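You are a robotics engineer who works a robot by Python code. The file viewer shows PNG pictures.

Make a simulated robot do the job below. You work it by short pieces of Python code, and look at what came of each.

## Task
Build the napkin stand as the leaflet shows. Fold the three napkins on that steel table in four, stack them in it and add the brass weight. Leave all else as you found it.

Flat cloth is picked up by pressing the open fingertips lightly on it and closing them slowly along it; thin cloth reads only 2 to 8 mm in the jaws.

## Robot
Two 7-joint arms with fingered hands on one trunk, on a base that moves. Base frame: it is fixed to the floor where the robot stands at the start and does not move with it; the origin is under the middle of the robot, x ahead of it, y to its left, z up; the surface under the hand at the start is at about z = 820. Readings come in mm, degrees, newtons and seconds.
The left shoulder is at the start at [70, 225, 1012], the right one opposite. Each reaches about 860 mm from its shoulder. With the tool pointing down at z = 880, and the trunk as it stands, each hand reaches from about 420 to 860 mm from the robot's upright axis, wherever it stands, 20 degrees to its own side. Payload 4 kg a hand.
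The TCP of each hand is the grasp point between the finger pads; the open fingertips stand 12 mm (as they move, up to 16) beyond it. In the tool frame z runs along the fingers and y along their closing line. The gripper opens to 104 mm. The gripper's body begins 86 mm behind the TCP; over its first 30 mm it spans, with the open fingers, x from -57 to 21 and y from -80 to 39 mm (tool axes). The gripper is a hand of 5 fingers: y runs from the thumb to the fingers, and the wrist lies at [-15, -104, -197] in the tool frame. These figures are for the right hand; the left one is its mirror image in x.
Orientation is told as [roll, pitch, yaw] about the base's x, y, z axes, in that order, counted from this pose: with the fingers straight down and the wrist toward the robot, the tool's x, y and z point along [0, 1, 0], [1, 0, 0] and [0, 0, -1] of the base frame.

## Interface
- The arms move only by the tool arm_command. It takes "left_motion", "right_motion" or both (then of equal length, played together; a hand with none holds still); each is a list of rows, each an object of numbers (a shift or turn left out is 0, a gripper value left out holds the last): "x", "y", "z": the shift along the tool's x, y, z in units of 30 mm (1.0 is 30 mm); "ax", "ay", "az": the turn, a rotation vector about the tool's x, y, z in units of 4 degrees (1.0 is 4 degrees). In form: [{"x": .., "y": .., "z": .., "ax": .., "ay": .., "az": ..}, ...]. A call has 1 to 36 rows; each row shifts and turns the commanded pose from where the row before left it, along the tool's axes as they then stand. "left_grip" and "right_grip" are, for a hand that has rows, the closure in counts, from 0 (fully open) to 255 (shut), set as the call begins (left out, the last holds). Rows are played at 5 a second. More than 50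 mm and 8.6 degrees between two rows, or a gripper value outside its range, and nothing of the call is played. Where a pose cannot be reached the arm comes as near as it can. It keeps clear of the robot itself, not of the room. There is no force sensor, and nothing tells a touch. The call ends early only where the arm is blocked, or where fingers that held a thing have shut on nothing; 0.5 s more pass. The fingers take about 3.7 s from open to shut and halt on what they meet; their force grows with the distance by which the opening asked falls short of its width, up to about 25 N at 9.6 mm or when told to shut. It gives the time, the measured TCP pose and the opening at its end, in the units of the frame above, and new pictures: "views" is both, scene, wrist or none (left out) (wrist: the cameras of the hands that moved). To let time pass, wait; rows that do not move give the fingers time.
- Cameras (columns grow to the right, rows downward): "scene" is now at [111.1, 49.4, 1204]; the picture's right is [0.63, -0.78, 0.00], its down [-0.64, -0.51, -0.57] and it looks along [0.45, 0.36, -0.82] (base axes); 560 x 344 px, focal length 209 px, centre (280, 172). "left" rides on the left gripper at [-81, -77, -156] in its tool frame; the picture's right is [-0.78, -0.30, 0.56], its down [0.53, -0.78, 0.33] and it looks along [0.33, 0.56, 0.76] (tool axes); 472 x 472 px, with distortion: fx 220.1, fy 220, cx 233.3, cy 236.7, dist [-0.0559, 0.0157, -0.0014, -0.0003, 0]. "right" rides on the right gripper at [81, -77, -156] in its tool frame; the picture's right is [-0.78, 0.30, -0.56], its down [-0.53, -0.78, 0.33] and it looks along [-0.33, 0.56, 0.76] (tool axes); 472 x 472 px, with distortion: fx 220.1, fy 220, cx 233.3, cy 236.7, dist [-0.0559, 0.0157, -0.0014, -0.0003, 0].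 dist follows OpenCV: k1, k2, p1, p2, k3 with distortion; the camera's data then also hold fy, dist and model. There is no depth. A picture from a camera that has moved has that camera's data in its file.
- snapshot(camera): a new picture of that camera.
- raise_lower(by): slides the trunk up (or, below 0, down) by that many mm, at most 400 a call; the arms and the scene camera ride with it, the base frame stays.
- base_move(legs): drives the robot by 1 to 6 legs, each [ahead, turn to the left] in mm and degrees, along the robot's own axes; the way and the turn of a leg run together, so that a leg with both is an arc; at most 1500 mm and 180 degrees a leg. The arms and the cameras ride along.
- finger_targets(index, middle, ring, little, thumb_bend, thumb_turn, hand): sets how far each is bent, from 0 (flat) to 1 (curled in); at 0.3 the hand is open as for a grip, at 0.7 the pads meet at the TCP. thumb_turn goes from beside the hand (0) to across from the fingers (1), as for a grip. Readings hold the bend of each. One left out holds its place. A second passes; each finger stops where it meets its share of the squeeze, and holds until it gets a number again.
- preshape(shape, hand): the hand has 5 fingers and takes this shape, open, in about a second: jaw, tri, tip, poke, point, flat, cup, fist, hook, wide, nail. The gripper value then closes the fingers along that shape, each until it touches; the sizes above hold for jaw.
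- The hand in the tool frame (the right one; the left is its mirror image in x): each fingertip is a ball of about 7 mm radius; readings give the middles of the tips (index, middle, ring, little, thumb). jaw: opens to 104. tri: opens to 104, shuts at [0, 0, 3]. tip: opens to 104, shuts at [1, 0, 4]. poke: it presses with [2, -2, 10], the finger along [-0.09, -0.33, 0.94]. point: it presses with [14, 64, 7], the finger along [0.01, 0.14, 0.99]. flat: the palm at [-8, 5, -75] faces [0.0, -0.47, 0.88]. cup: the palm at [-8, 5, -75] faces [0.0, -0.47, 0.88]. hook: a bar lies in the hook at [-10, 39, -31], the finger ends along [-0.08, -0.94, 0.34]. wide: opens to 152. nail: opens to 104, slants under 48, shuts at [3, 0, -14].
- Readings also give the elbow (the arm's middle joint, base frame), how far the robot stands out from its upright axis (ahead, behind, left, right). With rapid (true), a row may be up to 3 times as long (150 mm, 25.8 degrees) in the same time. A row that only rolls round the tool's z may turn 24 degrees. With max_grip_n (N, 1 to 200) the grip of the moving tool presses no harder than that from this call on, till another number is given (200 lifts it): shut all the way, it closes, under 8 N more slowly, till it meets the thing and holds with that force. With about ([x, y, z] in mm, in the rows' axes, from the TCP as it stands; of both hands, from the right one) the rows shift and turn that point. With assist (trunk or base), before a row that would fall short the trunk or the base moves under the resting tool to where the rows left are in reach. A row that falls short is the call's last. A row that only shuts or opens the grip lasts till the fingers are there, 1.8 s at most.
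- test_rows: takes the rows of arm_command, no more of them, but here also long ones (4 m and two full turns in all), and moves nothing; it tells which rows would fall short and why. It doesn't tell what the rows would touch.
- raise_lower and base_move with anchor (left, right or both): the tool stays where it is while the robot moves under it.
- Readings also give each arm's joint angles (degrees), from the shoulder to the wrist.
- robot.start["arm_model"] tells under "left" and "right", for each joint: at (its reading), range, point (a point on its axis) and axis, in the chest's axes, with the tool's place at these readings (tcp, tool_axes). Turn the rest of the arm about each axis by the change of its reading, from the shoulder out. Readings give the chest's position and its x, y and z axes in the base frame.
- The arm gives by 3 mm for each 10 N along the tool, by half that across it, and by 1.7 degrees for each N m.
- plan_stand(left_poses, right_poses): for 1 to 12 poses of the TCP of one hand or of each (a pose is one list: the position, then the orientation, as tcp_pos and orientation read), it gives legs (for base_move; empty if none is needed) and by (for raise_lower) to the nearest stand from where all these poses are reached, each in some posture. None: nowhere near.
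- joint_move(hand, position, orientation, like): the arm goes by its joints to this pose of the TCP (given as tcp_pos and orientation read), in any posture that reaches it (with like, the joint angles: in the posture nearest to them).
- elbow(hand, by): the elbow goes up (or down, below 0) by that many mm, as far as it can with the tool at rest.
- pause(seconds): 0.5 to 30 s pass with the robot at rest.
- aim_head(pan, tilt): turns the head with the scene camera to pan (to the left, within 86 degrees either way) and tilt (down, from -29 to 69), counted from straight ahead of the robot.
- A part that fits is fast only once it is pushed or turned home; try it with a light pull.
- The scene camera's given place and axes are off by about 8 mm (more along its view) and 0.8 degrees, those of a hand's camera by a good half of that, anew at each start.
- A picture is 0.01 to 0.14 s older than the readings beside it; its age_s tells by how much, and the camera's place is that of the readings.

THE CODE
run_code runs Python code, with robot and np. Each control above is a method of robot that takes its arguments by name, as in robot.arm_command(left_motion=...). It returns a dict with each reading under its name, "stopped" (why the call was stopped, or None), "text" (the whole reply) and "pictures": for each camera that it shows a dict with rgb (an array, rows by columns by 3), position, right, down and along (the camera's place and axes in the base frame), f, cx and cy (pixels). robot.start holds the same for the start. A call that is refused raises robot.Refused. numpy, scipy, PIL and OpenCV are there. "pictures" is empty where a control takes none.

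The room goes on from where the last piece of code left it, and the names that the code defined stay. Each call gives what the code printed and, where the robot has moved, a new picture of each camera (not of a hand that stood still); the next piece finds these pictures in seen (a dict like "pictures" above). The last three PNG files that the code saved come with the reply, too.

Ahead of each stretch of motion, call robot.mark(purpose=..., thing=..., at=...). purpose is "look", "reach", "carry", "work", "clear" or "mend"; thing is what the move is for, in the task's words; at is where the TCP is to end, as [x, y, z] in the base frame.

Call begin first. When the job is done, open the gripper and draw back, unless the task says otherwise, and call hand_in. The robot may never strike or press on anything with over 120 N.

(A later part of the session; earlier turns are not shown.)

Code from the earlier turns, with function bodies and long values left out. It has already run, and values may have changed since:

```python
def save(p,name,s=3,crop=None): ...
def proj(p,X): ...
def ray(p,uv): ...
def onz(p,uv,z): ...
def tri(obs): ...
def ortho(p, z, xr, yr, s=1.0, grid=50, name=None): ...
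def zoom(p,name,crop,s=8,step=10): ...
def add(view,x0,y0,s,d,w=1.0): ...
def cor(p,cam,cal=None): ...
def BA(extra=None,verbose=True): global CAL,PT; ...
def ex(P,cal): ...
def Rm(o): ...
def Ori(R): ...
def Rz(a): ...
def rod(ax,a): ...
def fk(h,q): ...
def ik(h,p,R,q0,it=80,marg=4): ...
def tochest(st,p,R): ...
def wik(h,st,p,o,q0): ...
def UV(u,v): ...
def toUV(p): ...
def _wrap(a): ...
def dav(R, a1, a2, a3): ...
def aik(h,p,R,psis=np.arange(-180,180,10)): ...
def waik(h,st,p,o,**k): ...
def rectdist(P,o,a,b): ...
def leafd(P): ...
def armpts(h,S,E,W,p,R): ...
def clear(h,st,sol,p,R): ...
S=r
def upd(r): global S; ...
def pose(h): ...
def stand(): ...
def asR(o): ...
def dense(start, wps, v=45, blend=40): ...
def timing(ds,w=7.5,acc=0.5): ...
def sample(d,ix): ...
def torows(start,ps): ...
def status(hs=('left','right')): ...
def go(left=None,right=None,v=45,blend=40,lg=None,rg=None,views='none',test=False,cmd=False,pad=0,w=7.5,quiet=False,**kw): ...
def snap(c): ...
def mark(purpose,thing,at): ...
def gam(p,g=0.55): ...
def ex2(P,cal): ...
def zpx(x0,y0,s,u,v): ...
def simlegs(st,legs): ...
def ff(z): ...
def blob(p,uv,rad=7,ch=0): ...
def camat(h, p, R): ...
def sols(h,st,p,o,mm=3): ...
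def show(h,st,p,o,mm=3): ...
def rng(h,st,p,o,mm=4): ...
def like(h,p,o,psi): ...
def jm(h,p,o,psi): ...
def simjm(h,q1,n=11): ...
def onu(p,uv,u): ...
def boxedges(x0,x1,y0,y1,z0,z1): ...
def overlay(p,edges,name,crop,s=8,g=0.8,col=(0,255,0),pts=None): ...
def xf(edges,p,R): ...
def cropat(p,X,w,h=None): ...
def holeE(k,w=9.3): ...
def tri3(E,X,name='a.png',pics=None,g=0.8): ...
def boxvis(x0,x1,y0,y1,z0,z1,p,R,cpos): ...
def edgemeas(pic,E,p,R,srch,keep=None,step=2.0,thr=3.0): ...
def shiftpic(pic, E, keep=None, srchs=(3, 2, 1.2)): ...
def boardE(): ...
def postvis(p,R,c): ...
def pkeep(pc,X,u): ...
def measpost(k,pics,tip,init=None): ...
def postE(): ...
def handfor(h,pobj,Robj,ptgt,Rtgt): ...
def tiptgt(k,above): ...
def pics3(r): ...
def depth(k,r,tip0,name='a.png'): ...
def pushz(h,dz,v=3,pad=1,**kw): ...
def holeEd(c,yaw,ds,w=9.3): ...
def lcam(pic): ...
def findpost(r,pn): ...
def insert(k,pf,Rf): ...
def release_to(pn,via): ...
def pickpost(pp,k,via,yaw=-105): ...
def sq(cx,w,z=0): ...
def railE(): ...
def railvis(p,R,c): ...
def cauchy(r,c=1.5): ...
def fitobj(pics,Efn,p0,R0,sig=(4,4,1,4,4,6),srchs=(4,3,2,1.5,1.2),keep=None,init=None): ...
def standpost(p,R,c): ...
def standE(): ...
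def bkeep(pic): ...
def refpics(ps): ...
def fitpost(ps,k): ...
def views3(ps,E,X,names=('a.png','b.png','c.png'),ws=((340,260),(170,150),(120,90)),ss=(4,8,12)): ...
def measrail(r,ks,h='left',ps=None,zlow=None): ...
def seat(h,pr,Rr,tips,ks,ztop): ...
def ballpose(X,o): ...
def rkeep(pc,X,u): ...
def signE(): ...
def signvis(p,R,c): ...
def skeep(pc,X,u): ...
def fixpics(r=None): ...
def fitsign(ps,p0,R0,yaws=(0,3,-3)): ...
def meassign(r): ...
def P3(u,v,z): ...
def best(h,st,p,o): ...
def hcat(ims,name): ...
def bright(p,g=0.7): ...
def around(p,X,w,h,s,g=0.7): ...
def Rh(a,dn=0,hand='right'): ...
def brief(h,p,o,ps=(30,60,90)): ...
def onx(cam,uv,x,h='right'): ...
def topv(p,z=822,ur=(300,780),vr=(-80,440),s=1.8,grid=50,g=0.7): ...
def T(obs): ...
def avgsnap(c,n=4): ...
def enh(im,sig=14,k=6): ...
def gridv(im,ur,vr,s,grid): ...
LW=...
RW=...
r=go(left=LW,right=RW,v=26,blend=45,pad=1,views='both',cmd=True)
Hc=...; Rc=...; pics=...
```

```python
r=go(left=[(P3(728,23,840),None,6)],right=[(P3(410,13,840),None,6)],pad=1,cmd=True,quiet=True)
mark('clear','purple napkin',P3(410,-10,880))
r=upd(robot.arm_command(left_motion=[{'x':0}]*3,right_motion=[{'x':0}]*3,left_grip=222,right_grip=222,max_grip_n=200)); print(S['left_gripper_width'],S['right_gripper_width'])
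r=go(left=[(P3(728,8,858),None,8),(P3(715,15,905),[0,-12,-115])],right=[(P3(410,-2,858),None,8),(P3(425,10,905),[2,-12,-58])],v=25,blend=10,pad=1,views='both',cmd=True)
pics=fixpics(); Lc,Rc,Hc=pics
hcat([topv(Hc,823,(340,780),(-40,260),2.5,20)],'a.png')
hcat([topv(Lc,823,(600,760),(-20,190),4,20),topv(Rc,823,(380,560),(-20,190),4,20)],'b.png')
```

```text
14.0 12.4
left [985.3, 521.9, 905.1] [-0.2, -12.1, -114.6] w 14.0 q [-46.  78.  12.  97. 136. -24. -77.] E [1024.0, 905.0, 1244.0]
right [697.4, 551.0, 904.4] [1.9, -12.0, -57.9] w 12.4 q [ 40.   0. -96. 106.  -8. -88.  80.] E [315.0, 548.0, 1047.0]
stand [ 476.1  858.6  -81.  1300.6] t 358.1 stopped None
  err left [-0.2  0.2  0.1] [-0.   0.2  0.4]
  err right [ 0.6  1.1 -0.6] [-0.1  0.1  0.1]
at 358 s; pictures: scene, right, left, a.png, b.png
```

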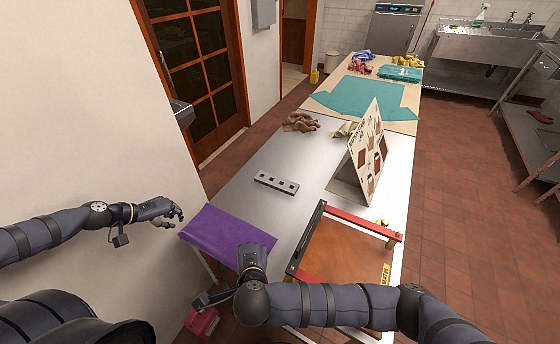

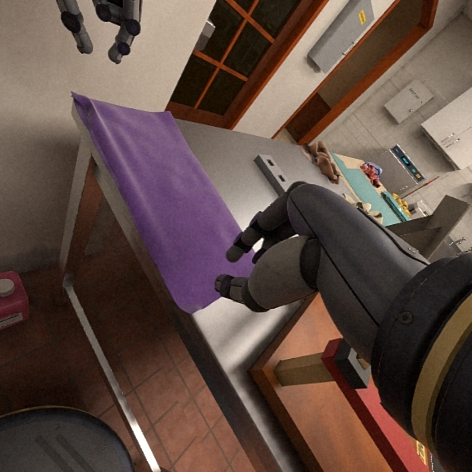

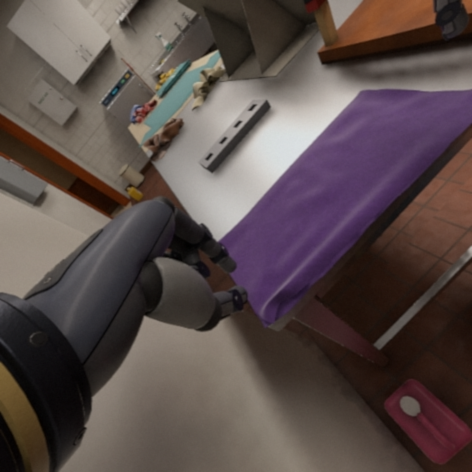

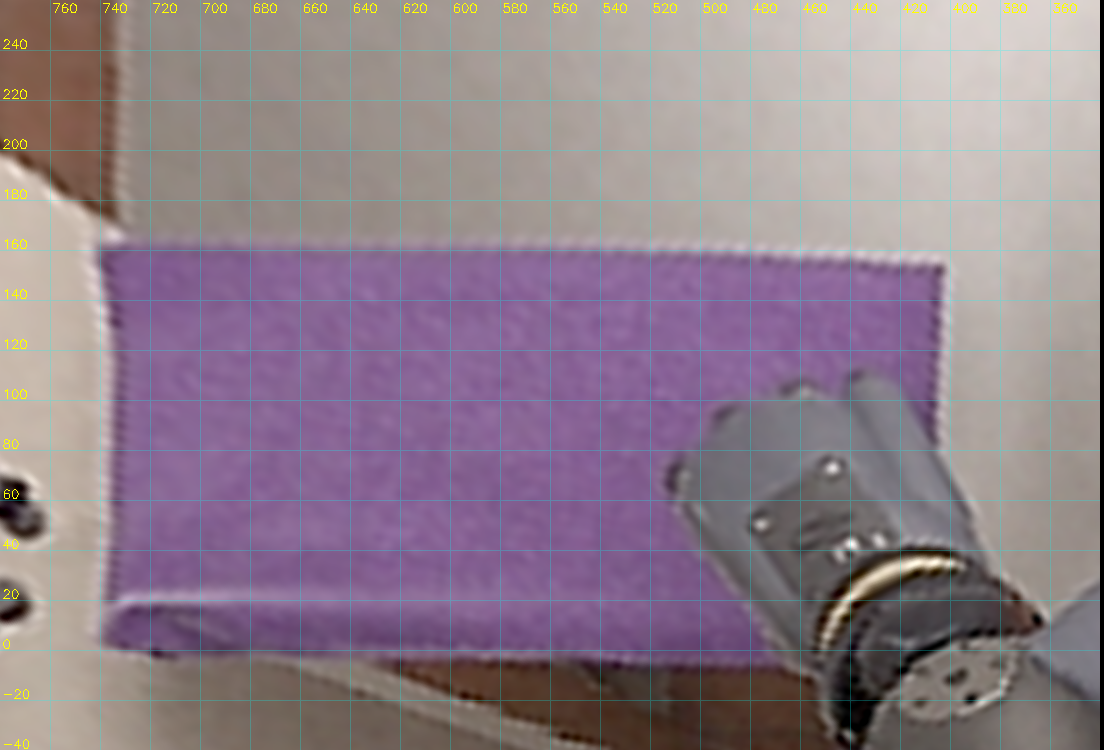

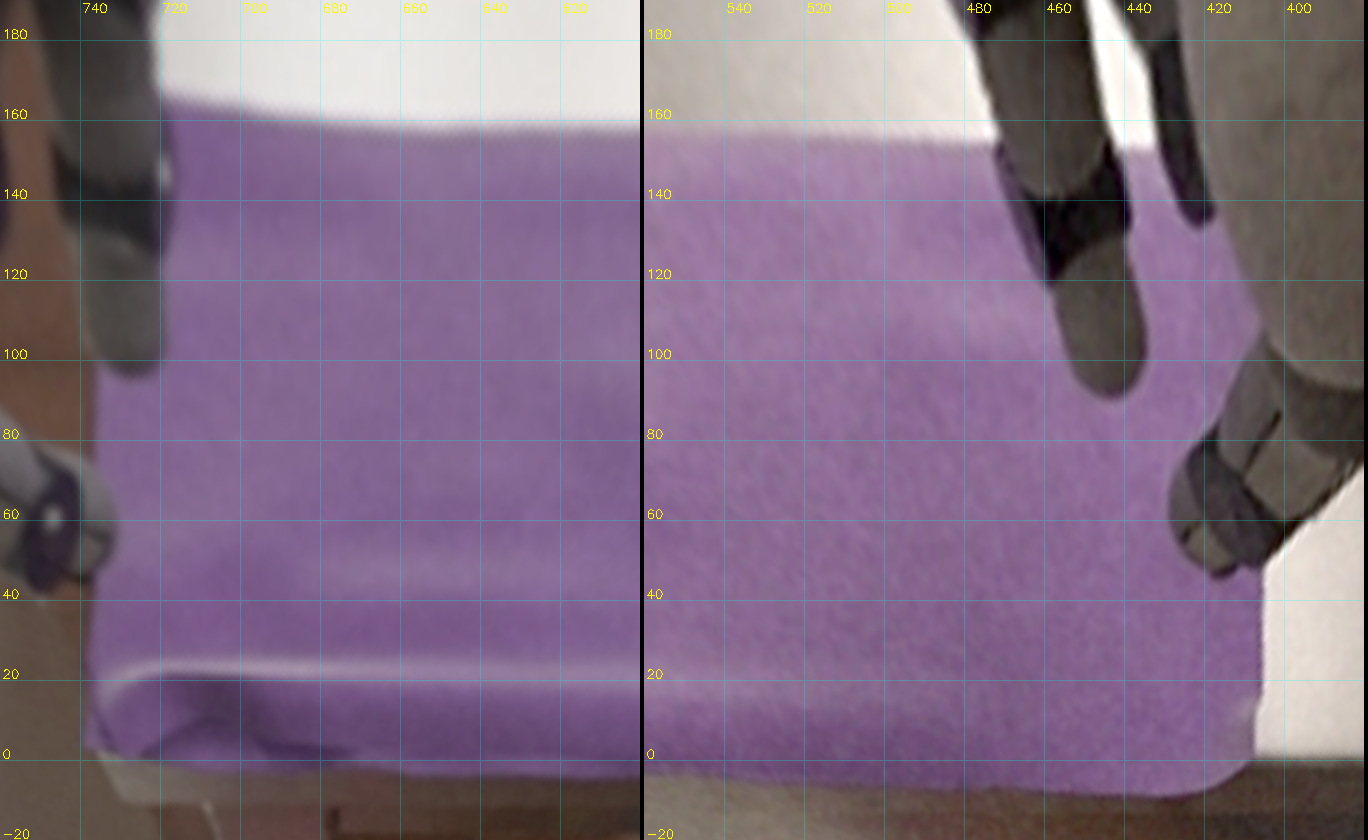

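```python
st=stand()
for u,z in ((571,833),(571,1020),(450,1185),(255,1185),(255,1015),(170,920),(95,868)):
    vL,vR=(130,22) if u>500 else ((175,67) if u>400 else (217,109))
    print((u,z))
    brief('left',P3(u,vL,z),[0,0,-184.6],(20,50,80,110)); brief('right',P3(u,vR,z),[0,0,-4.6],(20,50,80,110))
```

```text
(571, 833)
left d 556 20 q[26, 19, 0, 67, 53, -106, -105] Ez1028 | 50 q[30, 35, -27, 67, 79, -90, -98] Ez1070 | 80 q[45, 46, -62, 67, 104, -73, -98] Ez1135 | 110 q[68, 48, -105, 67, 132, -58, -107] Ez1207
right d 592 
(571, 1020)
left d 493 50 q[40, 44, -25, 87, 91, -104, -76] Ez1126 | 80 q[63, 58, -65, 87, 112, -83, -81] Ez1221 | 110 q[100, 57, -120, 87, 137, -66, -93] Ez1325
right d 533 50 q[58, -20, -73, 75, 47, -69, 8] Ez1144 | 80 q[76, -18, -91, 75, 65, -54, 20] Ez1226
(450, 1185)
left d 483 50 q[68, 35, -39, 90, 101, -104, -49] Ez1210 | 80 q[90, 46, -76, 90, 122, -84, -57] Ez1307 | 110 q[119, 43, -119, 90, 146, -68, -73] Ez1414
right d 447 50 q[70, -6, -55, 99, 62, -91, 12] Ez1198 | 80 q[90, 3, -76, 99, 80, -69, 20] Ez1304 | 110 q[112, 5, -98, 99, 99, -46, 20] Ez1421
(255, 1185)
left d 507 50 q[73, 10, -49, 83, 90, -95, -36] Ez1218 | 80 q[91, 19, -77, 83, 113, -75, -40] Ez1309 | 110 q[111, 19, -107, 83, 140, -58, -53] Ez1409
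right d 342 50 q[63, 25, -42, 123, 80, -95, 7] Ez1176 | 80 q[89, 39, -72, 123, 93, -68, 8] Ez1300 | 110 q[122, 39, -109, 123, 110, -42, 2] Ez1435
(255, 1015)
left d 508 20 q[43, -1, -30, 82, 58, -102, -55] Ez1073 | 50 q[56, 13, -55, 82, 80, -83, -48] Ez1130 | 80 q[75, 20, -84, 82, 103, -63, -48] Ez1220 | 110 q[95, 17, -113, 82, 132, -45, -60] Ez1320
right d 343 20 q[22, 11, -28, 122, 47, -102, -23] Ez1006 | 50 q[40, 31, -50, 122, 61, -80, -7] Ez1083 | 80 q[68, 41, -83, 122, 69, -55, 5] Ez1206 | 110 q[100, 36, -119, 122, 73, -30, 17] Ez1340
(170, 920)
left d 548 20 q[39, -8, -40, 70, 52, -86, -59] Ez1057 | 50 q[52, 2, -64, 70, 74, -70, -51] Ez1104 | 80 q[68, 6, -91, 70, 98, -53, -50] Ez1177 | 110 q[84, 2, -117, 70, 130, -37, -60] Ez1258
right d 349 20 q[3, 17, -15, 121, 48, -94, -44] Ez984 | 50 q[16, 40, -37, 121, 59, -72, -28] Ez1052 | 80 q[47, 54, -76, 121, 66, -48, -14] Ez1159 | 110 q[87, 49, -125, 121, 63, -23, 6] Ez1277
(95, 868)
left d 591 20 q[40, -16, -46, 53, 50, -73, -62] Ez1071 | 50 q[51, -10, -70, 53, 74, -61, -55] Ez1105 | 80 q[64, -8, -96, 53, 101, -47, -54] Ez1158 | 110 q[77, -12, -121, 53, 135, -35, -64] Ez1217
right d 369 20 q[-7, 15, 0, 117, 50, -93, -62] Ez982 | 50 q[-2, 40, -19, 117, 63, -71, -48] Ez1042 | 80 q[21, 60, -55, 117, 72, -47, -36] Ez1136 | 110 q[73, 62, -118, 117, 75, -22, -23] Ez1240
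at 358 s; pictures: none, as the robot has not moved
```

```python
def ok(h,s2,p,o):
    out,d=sols(h,s2,p,o,3); return '%d:%s'%(d,('%d..%d'%(out[0][0],out[-1][0]) if out else '-'))
for hd in (-81,-74,-68):
  for cz in (1300,1230):
    s2=stand().copy(); s2[2]=hd; s2[3]=cz
    print(hd,cz)
    for h,yw,pts_ in (('left',-184.6,((571,130,833),(571,130,1020),(255,217,1185),(255,217,1015),(95,217,868))),('right',-4.6,((571,22,833),(571,22,900),(571,22,1020),(255,109,1185),(95,109,868)))):
        print('   ',h,[ok(h,s2,P3(*q),[0,0,yw]) for q in pts_])
out,d=waik('right',stand(),P3(571,22,833),[0,0,-4.6]); print([(x[0],x[1].round().tolist()) for x in out if x[1][5]<0][:30:2])
```

```text
-81 1300
    left ['555:10..130', '492:40..120', '506:30..120', '507:10..130', '590:10..120']
    right ['591:-', '564:50..80', '533:50..100', '341:40..140', '368:-10..120']
-81 1230
    left ['525:30..130', '485:50..120', '522:30..120', '500:20..130', '566:10..130']
    right ['563:50..80', '543:50..90', '526:60..110', '365:40..130', '327:10..120']
-74 1300
    left ['576:0..130', '516:40..130', '534:30..120', '535:0..120', '614:60..80']
    right ['570:20..110', '542:20..120', '509:30..130', '313:40..130', '349:0..120']
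-74 1230
    left ['547:20..130', '510:50..120', '550:30..120', '528:10..120', '591:40..110']
    right ['541:20..120', '520:20..120', '503:40..140', '339:40..130', '307:10..110']
-68 1300
    left ['597:-20..130', '538:40..130', '558:20..160', '559:10..120', '635:-']
    right ['552:0..130', '522:10..130', '488:20..140', '290:40..120', '336:0..120']
-68 1230
    left ['568:20..130', '532:50..120', '573:30..120', '553:20..120', '612:-']
    right ['521:10..130', '499:10..140', '481:20..150', '317:40..120', '292:20..110']
[(np.int64(40), [41.0, -22.0, -77.0, 52.0, 39.0, -48.0, -7.0]), (np.int64(60), [50.0, -21.0, -92.0, 52.0, 50.0, -41.0, 3.0]), (np.int64(80), [59.0, -23.0, -107.0, 52.0, 61.0, -34.0, 11.0])]
at 358 s; pictures: none, as the robot has not moved
```

```python
mark('reach','purple napkin: its middle line',P3(571,22,833))
r=upd(robot.elbow(hand='right',by=110))
r=upd(robot.base_move(legs=[[0,5]])); status()
r=go(left=[(P3(650,70,925),[0,0,-150]),(P3(569,130,885),[0,0,-184.6])],right=[(P3(520,10,925),[0,0,-30]),(P3(571,22,885),[0,0,-4.6])],v=30,lg=130,rg=130,pad=1,views='both')
if r:
    pics=fixpics(); Lc,Rc,Hc=pics; print(S['left_fingertips'],S['right_fingertips'])
    print(toUV(np.array(S['left_elbow'][:2])),toUV(np.array(S['right_elbow'][:2])))
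    hcat([topv(Lc,823,(380,760),(-40,200),1.9,20),topv(Rc,823,(380,760),(-40,200),1.9,20)],'b.png')
```

```text
left [1011.7, 567.0, 905.6] [-0.1, -12.0, -109.6] w 14.0 q [-46.  78.  13.  97. 136. -24. -77.] E [1018.0, 953.0, 1244.0]
right [722.0, 569.8, 904.2] [2.0, -12.0, -53.0] w 12.4 q [  65.   -7. -116.  106.   10.  -87.  107.] E [399.0, 467.0, 1155.0]
stand [ 474.7  857.   -76.  1301.2] t 360.4 stopped None
left [831.4, 420.3, 885.6] [-0.1, -0.1, 175.4] w 50.2 q [ 43.  38. -46.  70.  91. -87. -92.] E [945.0, 706.0, 1114.0]
right [841.6, 527.0, 884.7] [-0.4, 0.0, -4.8] w 49.4 q [ 56. -13. -91.  68.  47. -48.  15.] E [429.0, 504.0, 1124.0]
stand [ 475.8  858.3  -76.  1301.2] t 363.8 stopped None
  err left [0.7 1.5 0.6] [ 0.1  0.1 -0. ]
  err right [ 0.2  0.7 -0.3] [-0.4  0.  -0.2]
[[-0.2, 32.3, 3.8], [9.0, -4.2, -47.5], [25.2, -7.1, -56.6], [35.8, -7.2, -61.0], [-0.5, -33.6, 2.3]] [[-0.3, 31.6, 4.5], [-9.1, -4.3, -47.5], [-25.4, -7.3, -54.6], [-37.3, -8.0, -62.1], [-0.3, -34.1, 3.4]]
[ 659.86 -165.45] [161.72  77.28]
at 364 s; pictures: scene, right, left, b.png
```

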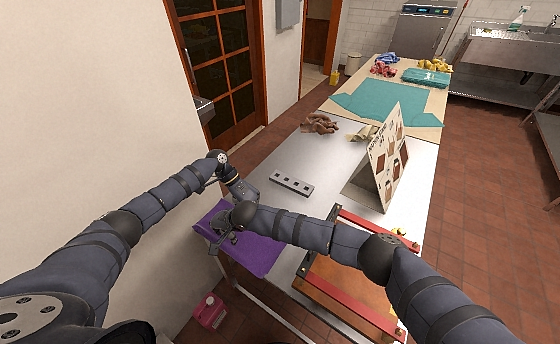

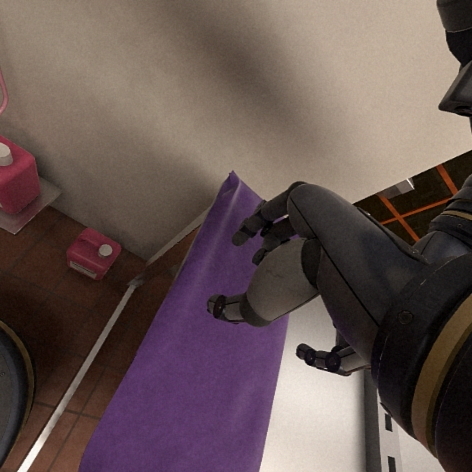

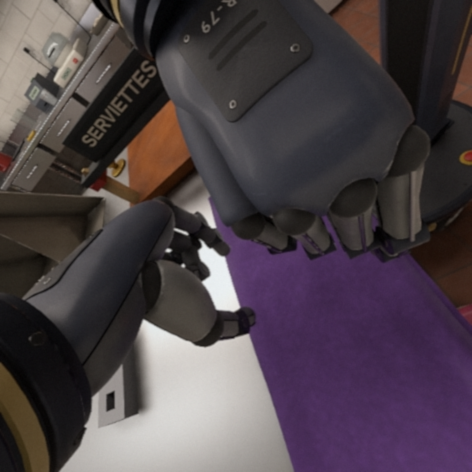

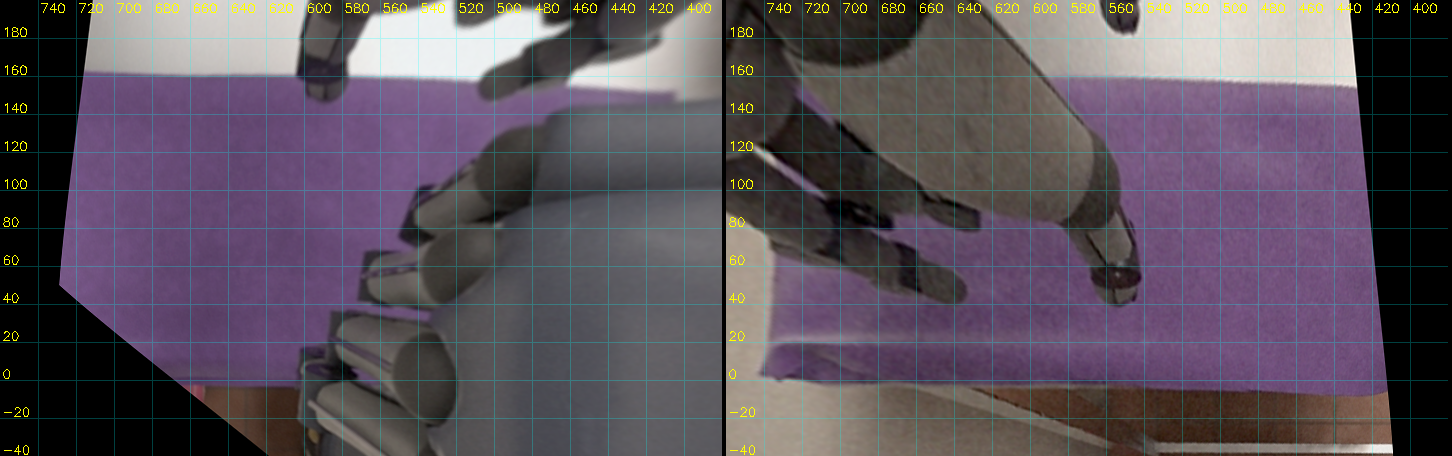

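```python
pl,pr=P3(571,132,832),P3(573,24,832)
r=go(left=[(pl+[0,0,12],None,20),(pl,None,5)],right=[(pr+[0,0,12],None,20),(pr,None,5)],blend=5,pad=1,cmd=True)
mark('work','purple napkin: second fold',pl+[0,0,200])
r=upd(robot.arm_command(left_motion=[{'x':0}]*10,right_motion=[{'x':0}]*10,left_grip=255,right_grip=255,max_grip_n=7.5,views='wrist')); status(); print(S['left_fingertips'],S['right_fingertips'])
Ra_=cor(r['pictures']['right'],'right')
r=go(left=[(pl+[0,0,50],None,14)],right=[(pr+[0,0,50],None,14)],pad=1,cmd=True,views='both')
pics=fixpics(); Lc,Rc,Hc=pics
hcat([zoom(bright(Ra_,0.6),None,(120,160,320,400),3,20),zoom(bright(Rc,0.6),None,(120,160,320,400),3,20)],'a.png')
```

```text
left [832.7, 417.5, 833.2] [-0.1, -0.1, 175.4] w 50.2 q [ 41.  34. -47.  61.  89. -84. -99.] E [926.0, 696.0, 1099.0]
right [843.5, 525.4, 832.8] [-0.4, 0.1, -4.8] w 49.7 q [ 52. -16. -92.  58.  47. -42.  10.] E [437.0, 525.0, 1106.0]
stand [ 475.2  858.8  -76.  1301.3] t 365.3 stopped None
  err left [0.1 0.9 1.2] [ 0.1  0.1 -0. ]
  err right [0.3 1.3 0.8] [-0.4  0.1 -0.2]
left [833.0, 417.7, 834.3] [-0.1, -0.1, 175.5] w 0.0 q [ 41.  34. -47.  61.  89. -84. -99.] E [926.0, 697.0, 1099.0]
right [843.4, 525.0, 833.6] [-0.1, 0.2, -4.8] w 0.0 q [ 52. -16. -92.  58.  48. -42.  10.] E [438.0, 525.0, 1106.0]
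stand [ 475.   859.   -76.  1301.2] t 369.7 stopped None
[[-1.9, 2.5, 3.8], [9.1, -1.7, -59.8], [25.1, -5.1, -65.4], [36.5, -5.9, -69.5], [0.6, -10.3, 4.2]] [[4.0, 2.5, 3.9], [-8.1, -2.5, -58.7], [-24.6, -3.8, -66.2], [-37.1, -5.8, -69.7], [-0.2, -11.7, 3.4]]
left [833.3, 417.7, 882.3] [-0.1, -0.1, 175.5] w 0.0 q [ 43.  38. -46.  69.  90. -87. -93.] E [942.0, 703.0, 1112.0]
right [843.0, 525.1, 881.4] [-0.1, 0.2, -4.8] w 0.0 q [ 56. -14. -91.  66.  48. -48.  14.] E [431.0, 505.0, 1124.0]
stand [ 475.6  858.3  -76.  1301.1] t 371.0 stopped None
  err left [0.7 1.1 0.3] [0.1 0.1 0.1]
  err right [-0.2  1.  -0.6] [-0.1  0.2 -0.2]
at 371 s; pictures: scene, right, left, a.png
```

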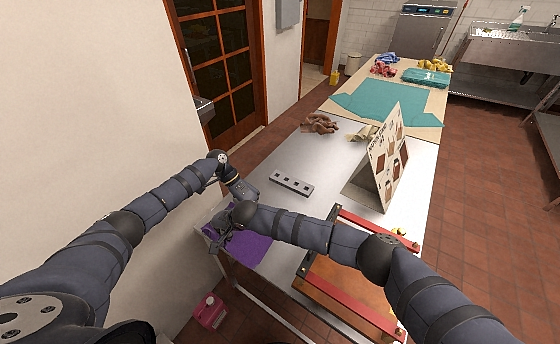

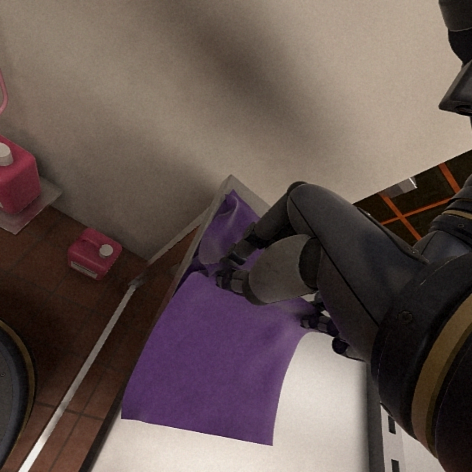

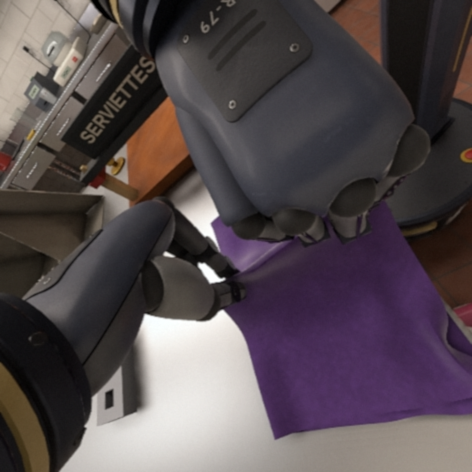

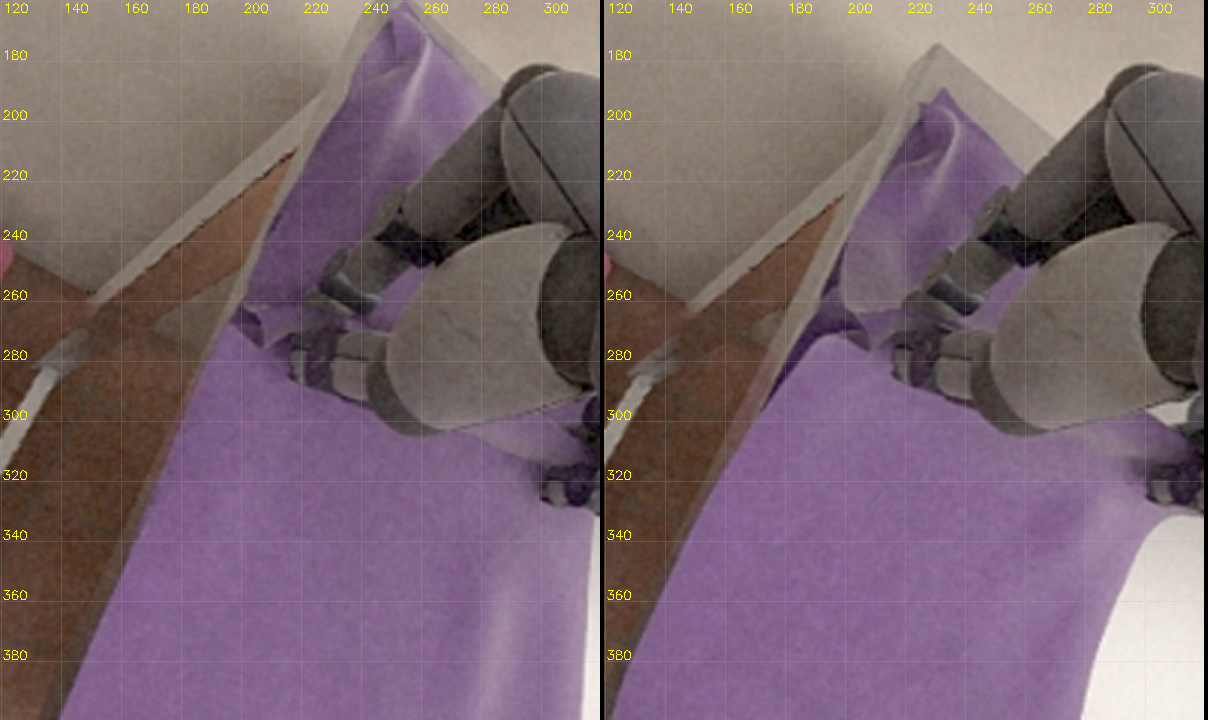

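```python
Ra=cor(avgsnap('right',6),'right'); La=lcam(avgsnap('left',4))
hcat([zoom(bright(Ra,0.45),None,(160,215,240,310),10,10),zoom(bright(Hc,0.6),None,(190,195,280,285),7,10)],'a.png')
zoom(bright(La,0.5),'b.png',(190,180,472,450),4,20)
```

```text
at 371 s; pictures: a.png, b.png
```

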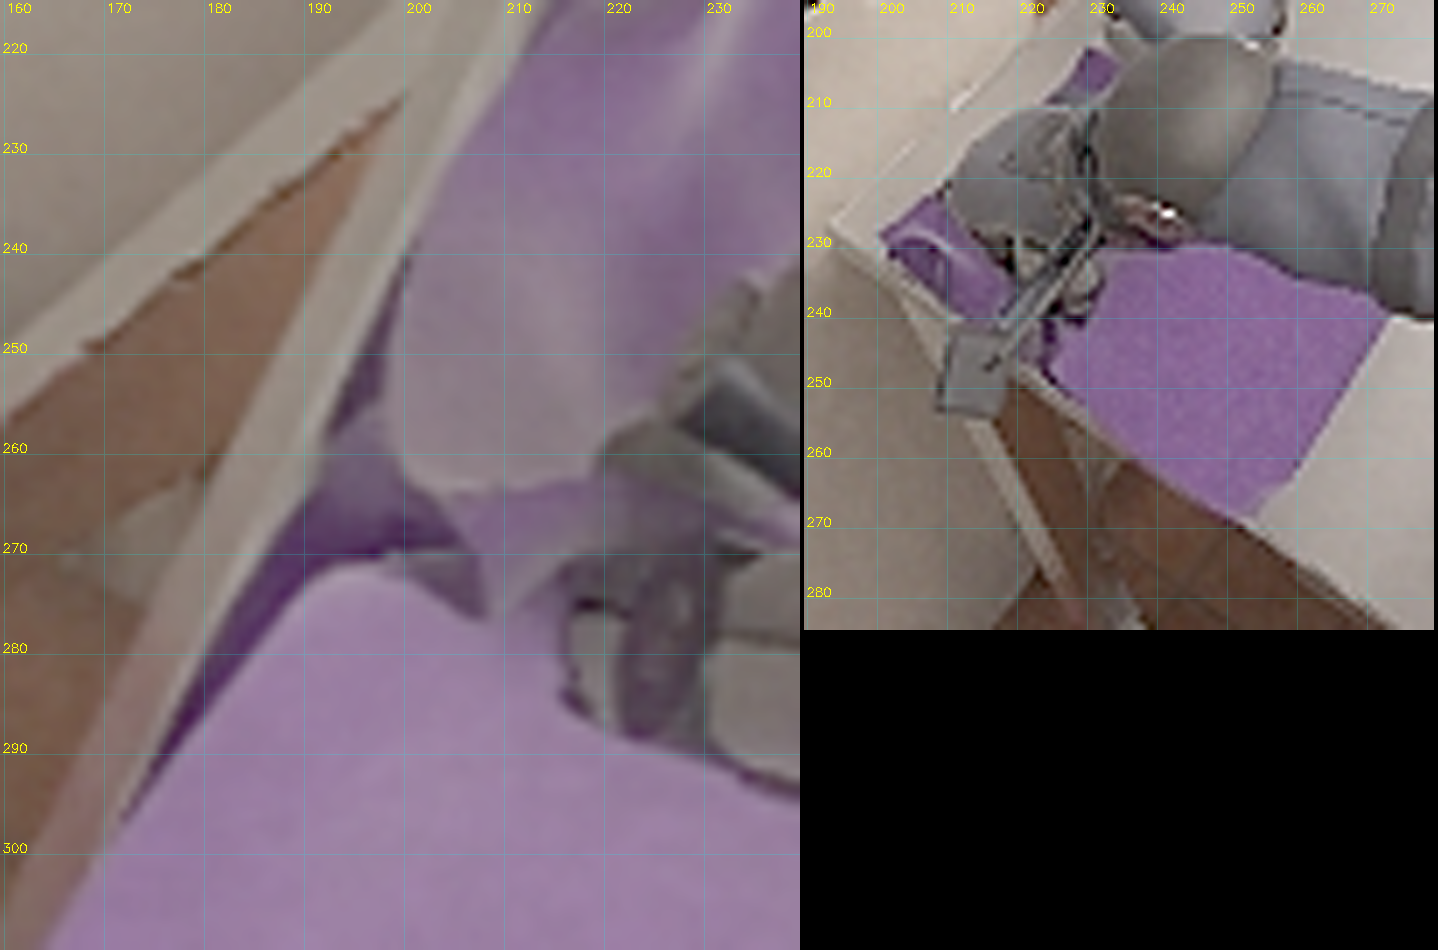

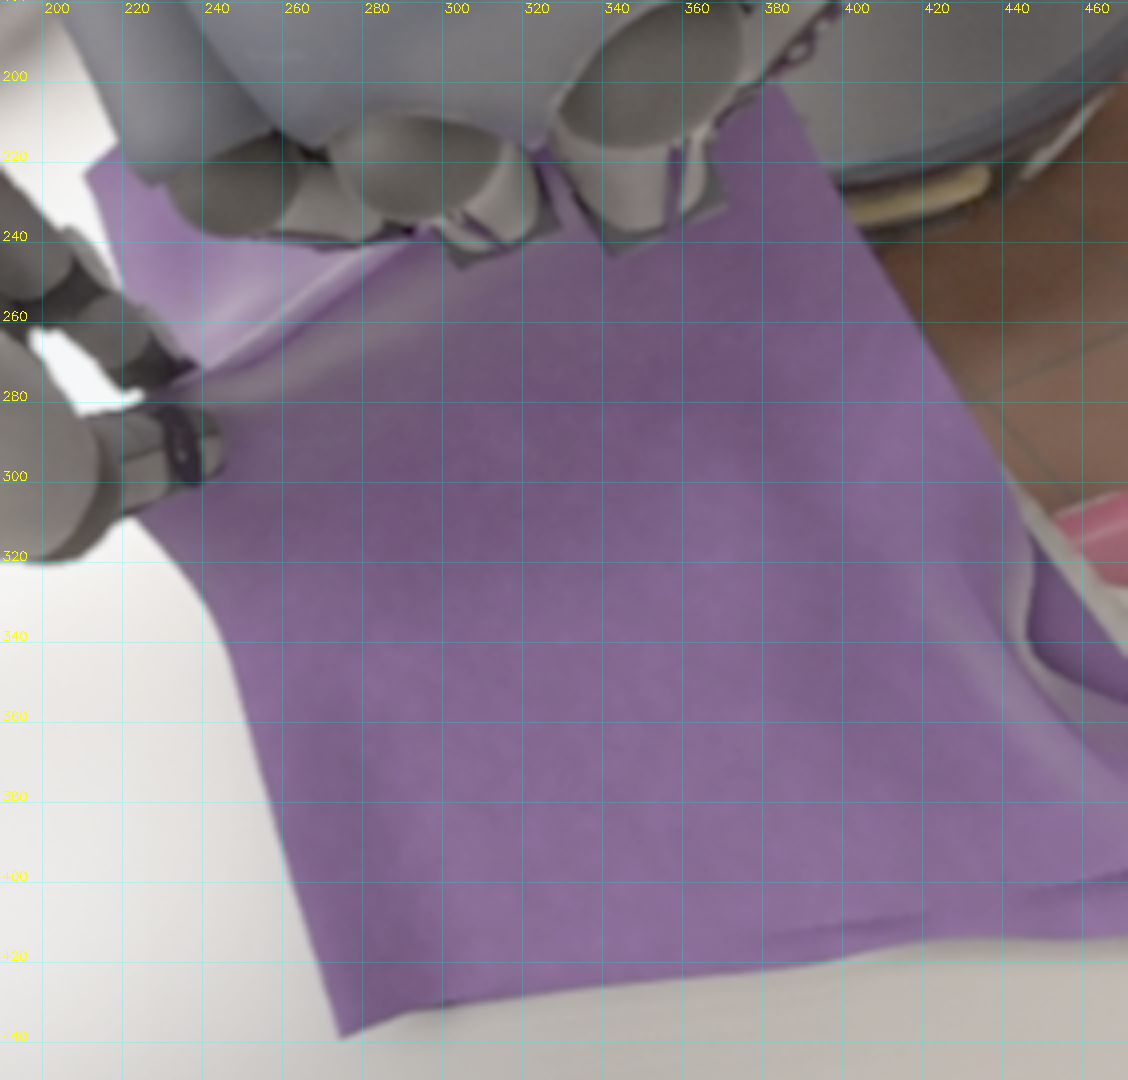

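```python
def toT(X): return np.r_[toUV(X[:2]),X[2]]
def onv(p,uv,v):
    d=ray(p,uv)[0]; a=toT(p['position']); b=toT(p['position']+d)-a; return (a+b*(v-a[1])/b[1]).round()
def onU(p,uv,u):
    d=ray(p,uv)[0]; a=toT(p['position']); b=toT(p['position']+d)-a; return (a+b*(u-a[0])/b[0]).round()
for uv in [(172,297),(180,281),(190,264),(193,257),(198,255),(200,240),(207,276),(195,270)]:
    print(uv,onv(Ra,uv,2),onv(Ra,uv,8),toT(np.ravel(onz(Ra,uv,821))).round())
print(onU(Ra,(193,257),573),onU(Ra,(207,276),573))
hcat([topv(Lc,823,(380,760),(-40,200),1.9,20),topv(Rc,823,(380,760),(-40,200),1.9,20)],'b.png')
```

```text
(172, 297) [541.   2. 826.] [546.   8. 805.] [542.   4. 821.]
(180, 281) [558.   2. 828.] [565.   8. 807.] [560.   4. 821.]
(190, 264) [575.   2. 835.] [585.   8. 814.] [581.   6. 821.]
(193, 257) [584.   2. 834.] [594.   8. 813.] [590.   6. 821.]
(198, 255) [583.   2. 846.] [592.   8. 827.] [595.  10. 821.]
(200, 240) [607.   2. 830.] [620.   8. 809.] [613.   5. 821.]
(207, 276) [550.   2. 889.] [557.   8. 874.] [579.  29. 821.]
(195, 270) [563.   2. 857.] [571.   8. 839.] [578.  14. 821.]
[573.  -5. 857.] [573.  23. 836.]
at 371 s; pictures: b.png
```

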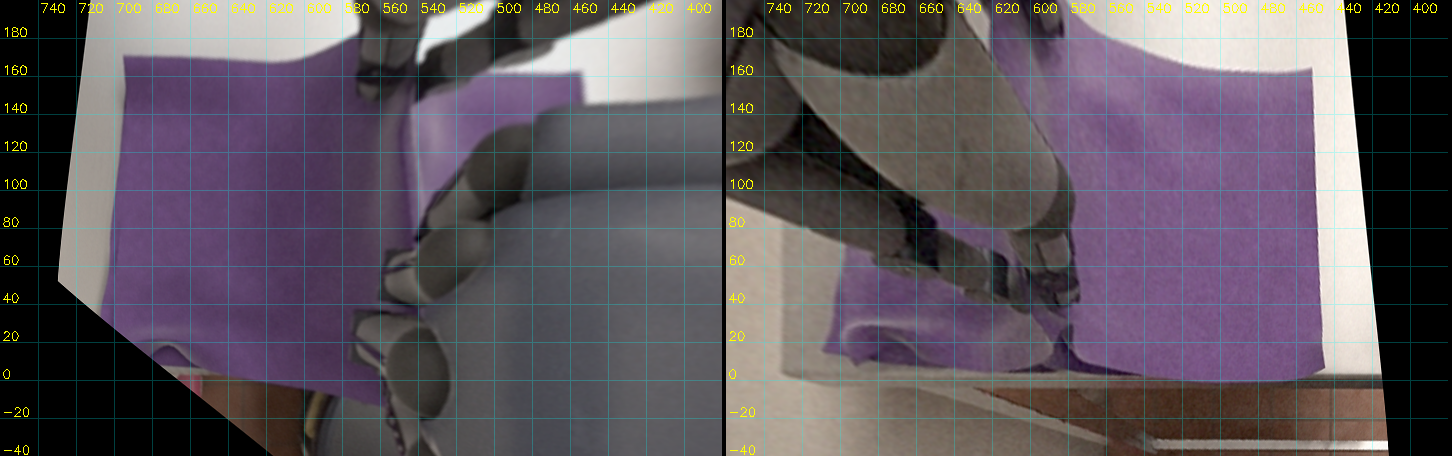

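```python
mark('mend','purple napkin: take both layers',pr)
r=go(left=[(pl+[0,0,22],None,12)],right=[(pr+[0,0,20],None,12)],pad=0,cmd=True,quiet=True)
r=upd(robot.arm_command(right_motion=[{'x':0}]*6,right_grip=165,max_grip_n=200,views='wrist')); Ra_=cor(r['pictures']['right'],'right')
r=go(right=[(pr+[1,0,1],None,6)],pad=1,cmd=True,views='wrist'); Rb_=cor(r['pictures']['right'],'right')
hcat([zoom(bright(x,0.5),None,(165,215,275,325),6,10) for x in (Ra_,Rb_)],'a.png')
```

```text
right [844.5, 525.3, 832.9] [0.0, 0.2, -4.8] w 38.3 q [ 52. -16. -92.  57.  48. -42.  10.] E [439.0, 526.0, 1106.0]
stand [ 475.7  858.4  -76.  1301.1] t 376.3 stopped None
  err right [ 0.3  1.2 -0.1] [ 0.   0.2 -0.2]
at 376 s; pictures: scene, right, left, a.png
```

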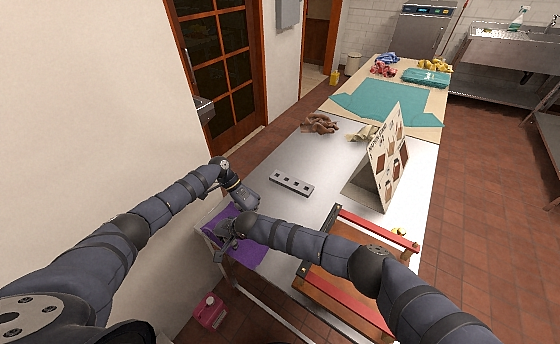

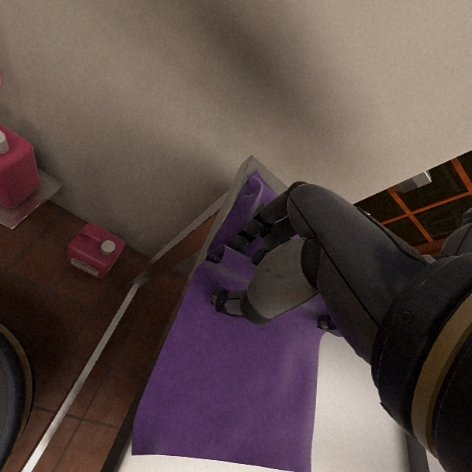

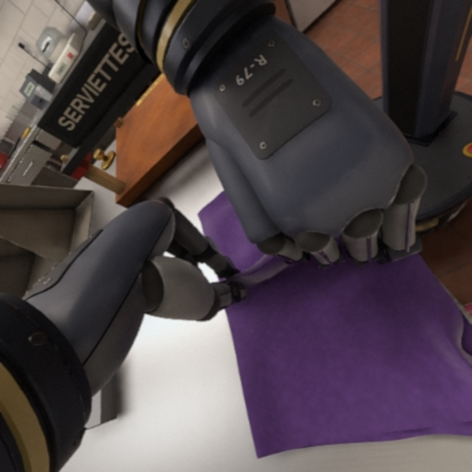

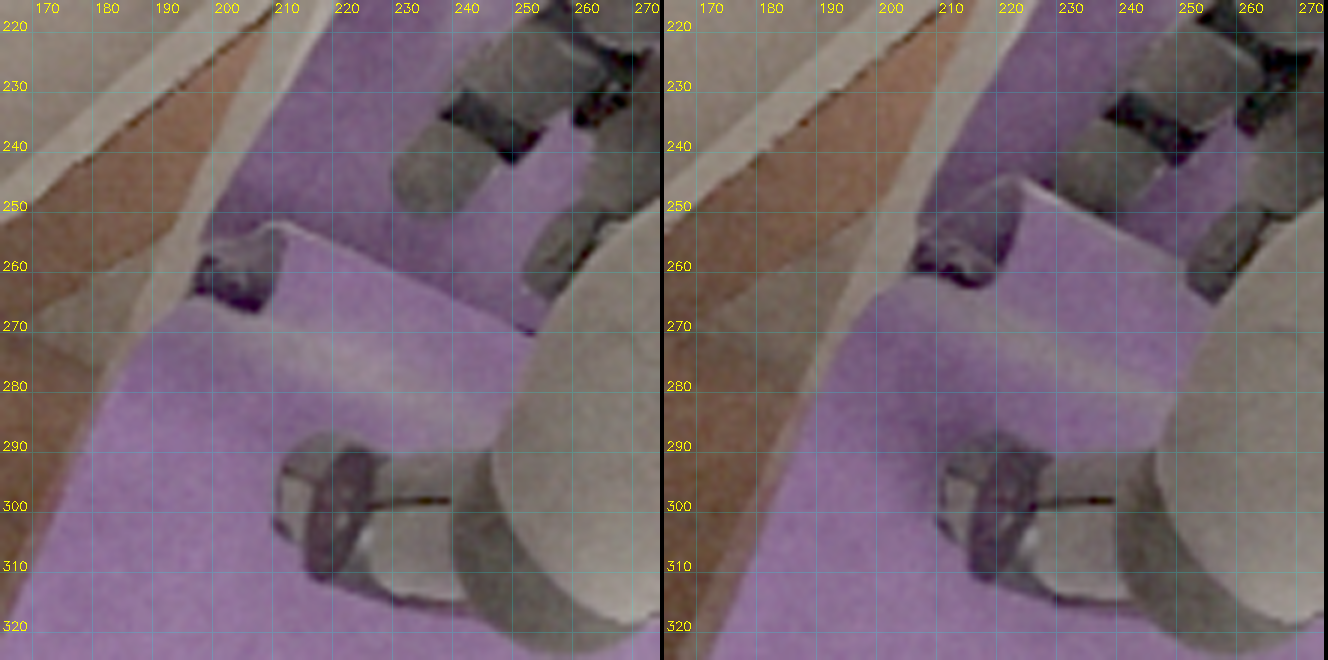

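```python
r=go(right=[(pr+[3,0,3.5],None,6)],rg=255,max_grip_n=15,pad=8,cmd=True,views='wrist'); Ra_=cor(r['pictures']['right'],'right'); print(S['right_fingertips'])
mark('work','purple napkin: second fold',pl+[0,0,200])
r=go(left=[(pl+[0,0,75],None,16)],right=[(pr+[3,0,63],None,16)],pad=1,cmd=True,views='both')
pics=fixpics(); Lc,Rc,Hc=pics
hcat([zoom(bright(x,0.5),None,(150,205,270,345),6,10) for x in (Ra_,Rc)],'a.png')
```

```text
right [846.9, 525.1, 835.0] [0.0, 0.2, -4.8] w 0.0 q [ 52. -16. -92.  57.  48. -42.  10.] E [441.0, 526.0, 1108.0]
stand [ 475.8  858.3  -76.  1301.1] t 378.6 stopped None
  err right [ 0.7  1.  -0.5] [ 0.   0.2 -0.2]
[[0.5, 5.4, 4.4], [-8.0, -3.9, -49.6], [-24.6, -6.6, -58.5], [-35.6, -7.5, -64.4], [-0.7, -9.0, 3.8]]
left [833.3, 417.9, 907.3] [-0.1, -0.1, 175.5] w 0.0 q [ 44.  39. -46.  72.  92. -89. -90.] E [950.0, 704.0, 1121.0]
right [846.4, 525.3, 894.6] [0.0, 0.2, -4.8] w 0.0 q [ 57. -14. -90.  67.  49. -49.  15.] E [434.0, 502.0, 1130.0]
stand [ 475.6  858.4  -76.  1300.5] t 380.2 stopped None
  err left [0.7 1.3 0.3] [0.1 0.1 0.1]
  err right [ 0.2  1.2 -0.4] [ 0.   0.2 -0.2]
at 380 s; pictures: scene, right, left, a.png
```

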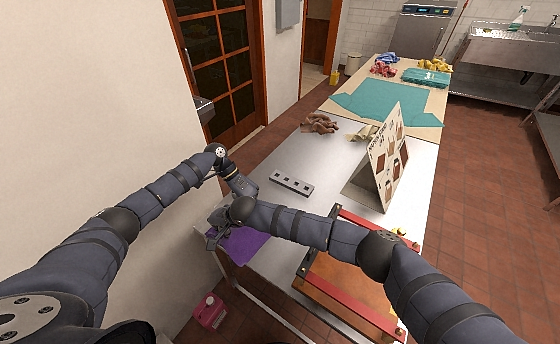

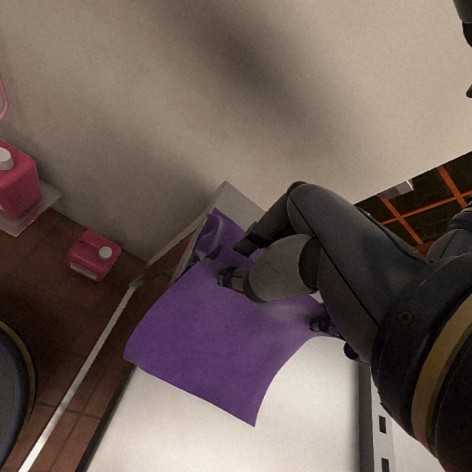

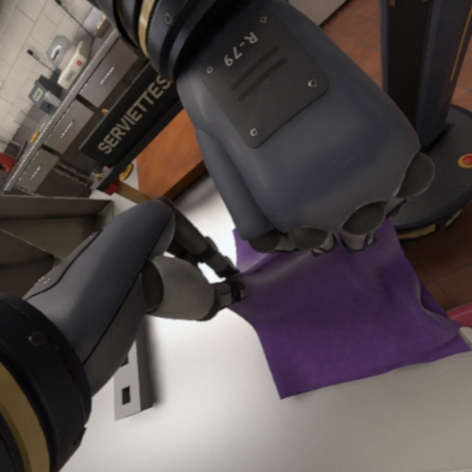

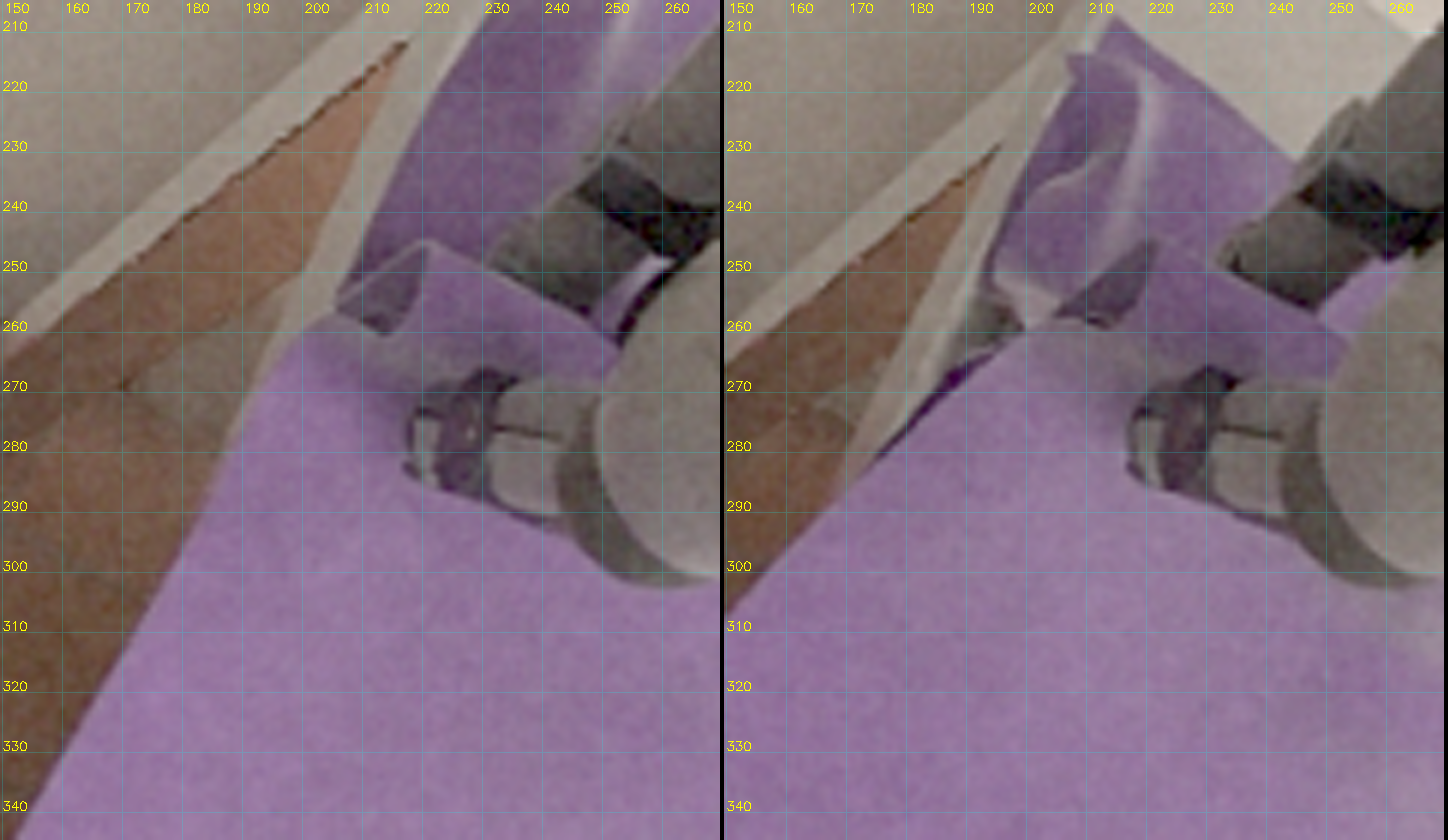

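```python
r=go(left=[(P3(560,142,1050),None,25)],right=[(P3(563,34,1033),None,25)],pad=2,cmd=True,views='both')
pics=fixpics(); Lc,Rc,Hc=pics
hcat([zoom(bright(Rc,0.55),None,(120,220,360,460),3,20),zoom(bright(Lc,0.55),None,(190,180,430,420),3,20)],'a.png')
```

```text
left [822.2, 409.1, 1050.5] [-0.1, -0.1, 175.5] w 0.0 q [  55.   41.  -42.   82.   98. -100.  -74.] E [965.0, 683.0, 1166.0]
right [832.6, 515.8, 1032.2] [0.0, 0.2, -4.8] w 0.0 q [ 75. -10. -87.  81.  61. -59.  22.] E [423.0, 453.0, 1219.0]
stand [ 475.9  858.2  -76.  1301.4] t 382.2 stopped None
  err left [1.4 1.6 0.5] [0.1 0.1 0.1]
  err right [ 0.1  0.8 -0.8] [ 0.   0.2 -0.2]
at 384 s; pictures: scene, right, left, a.png
```

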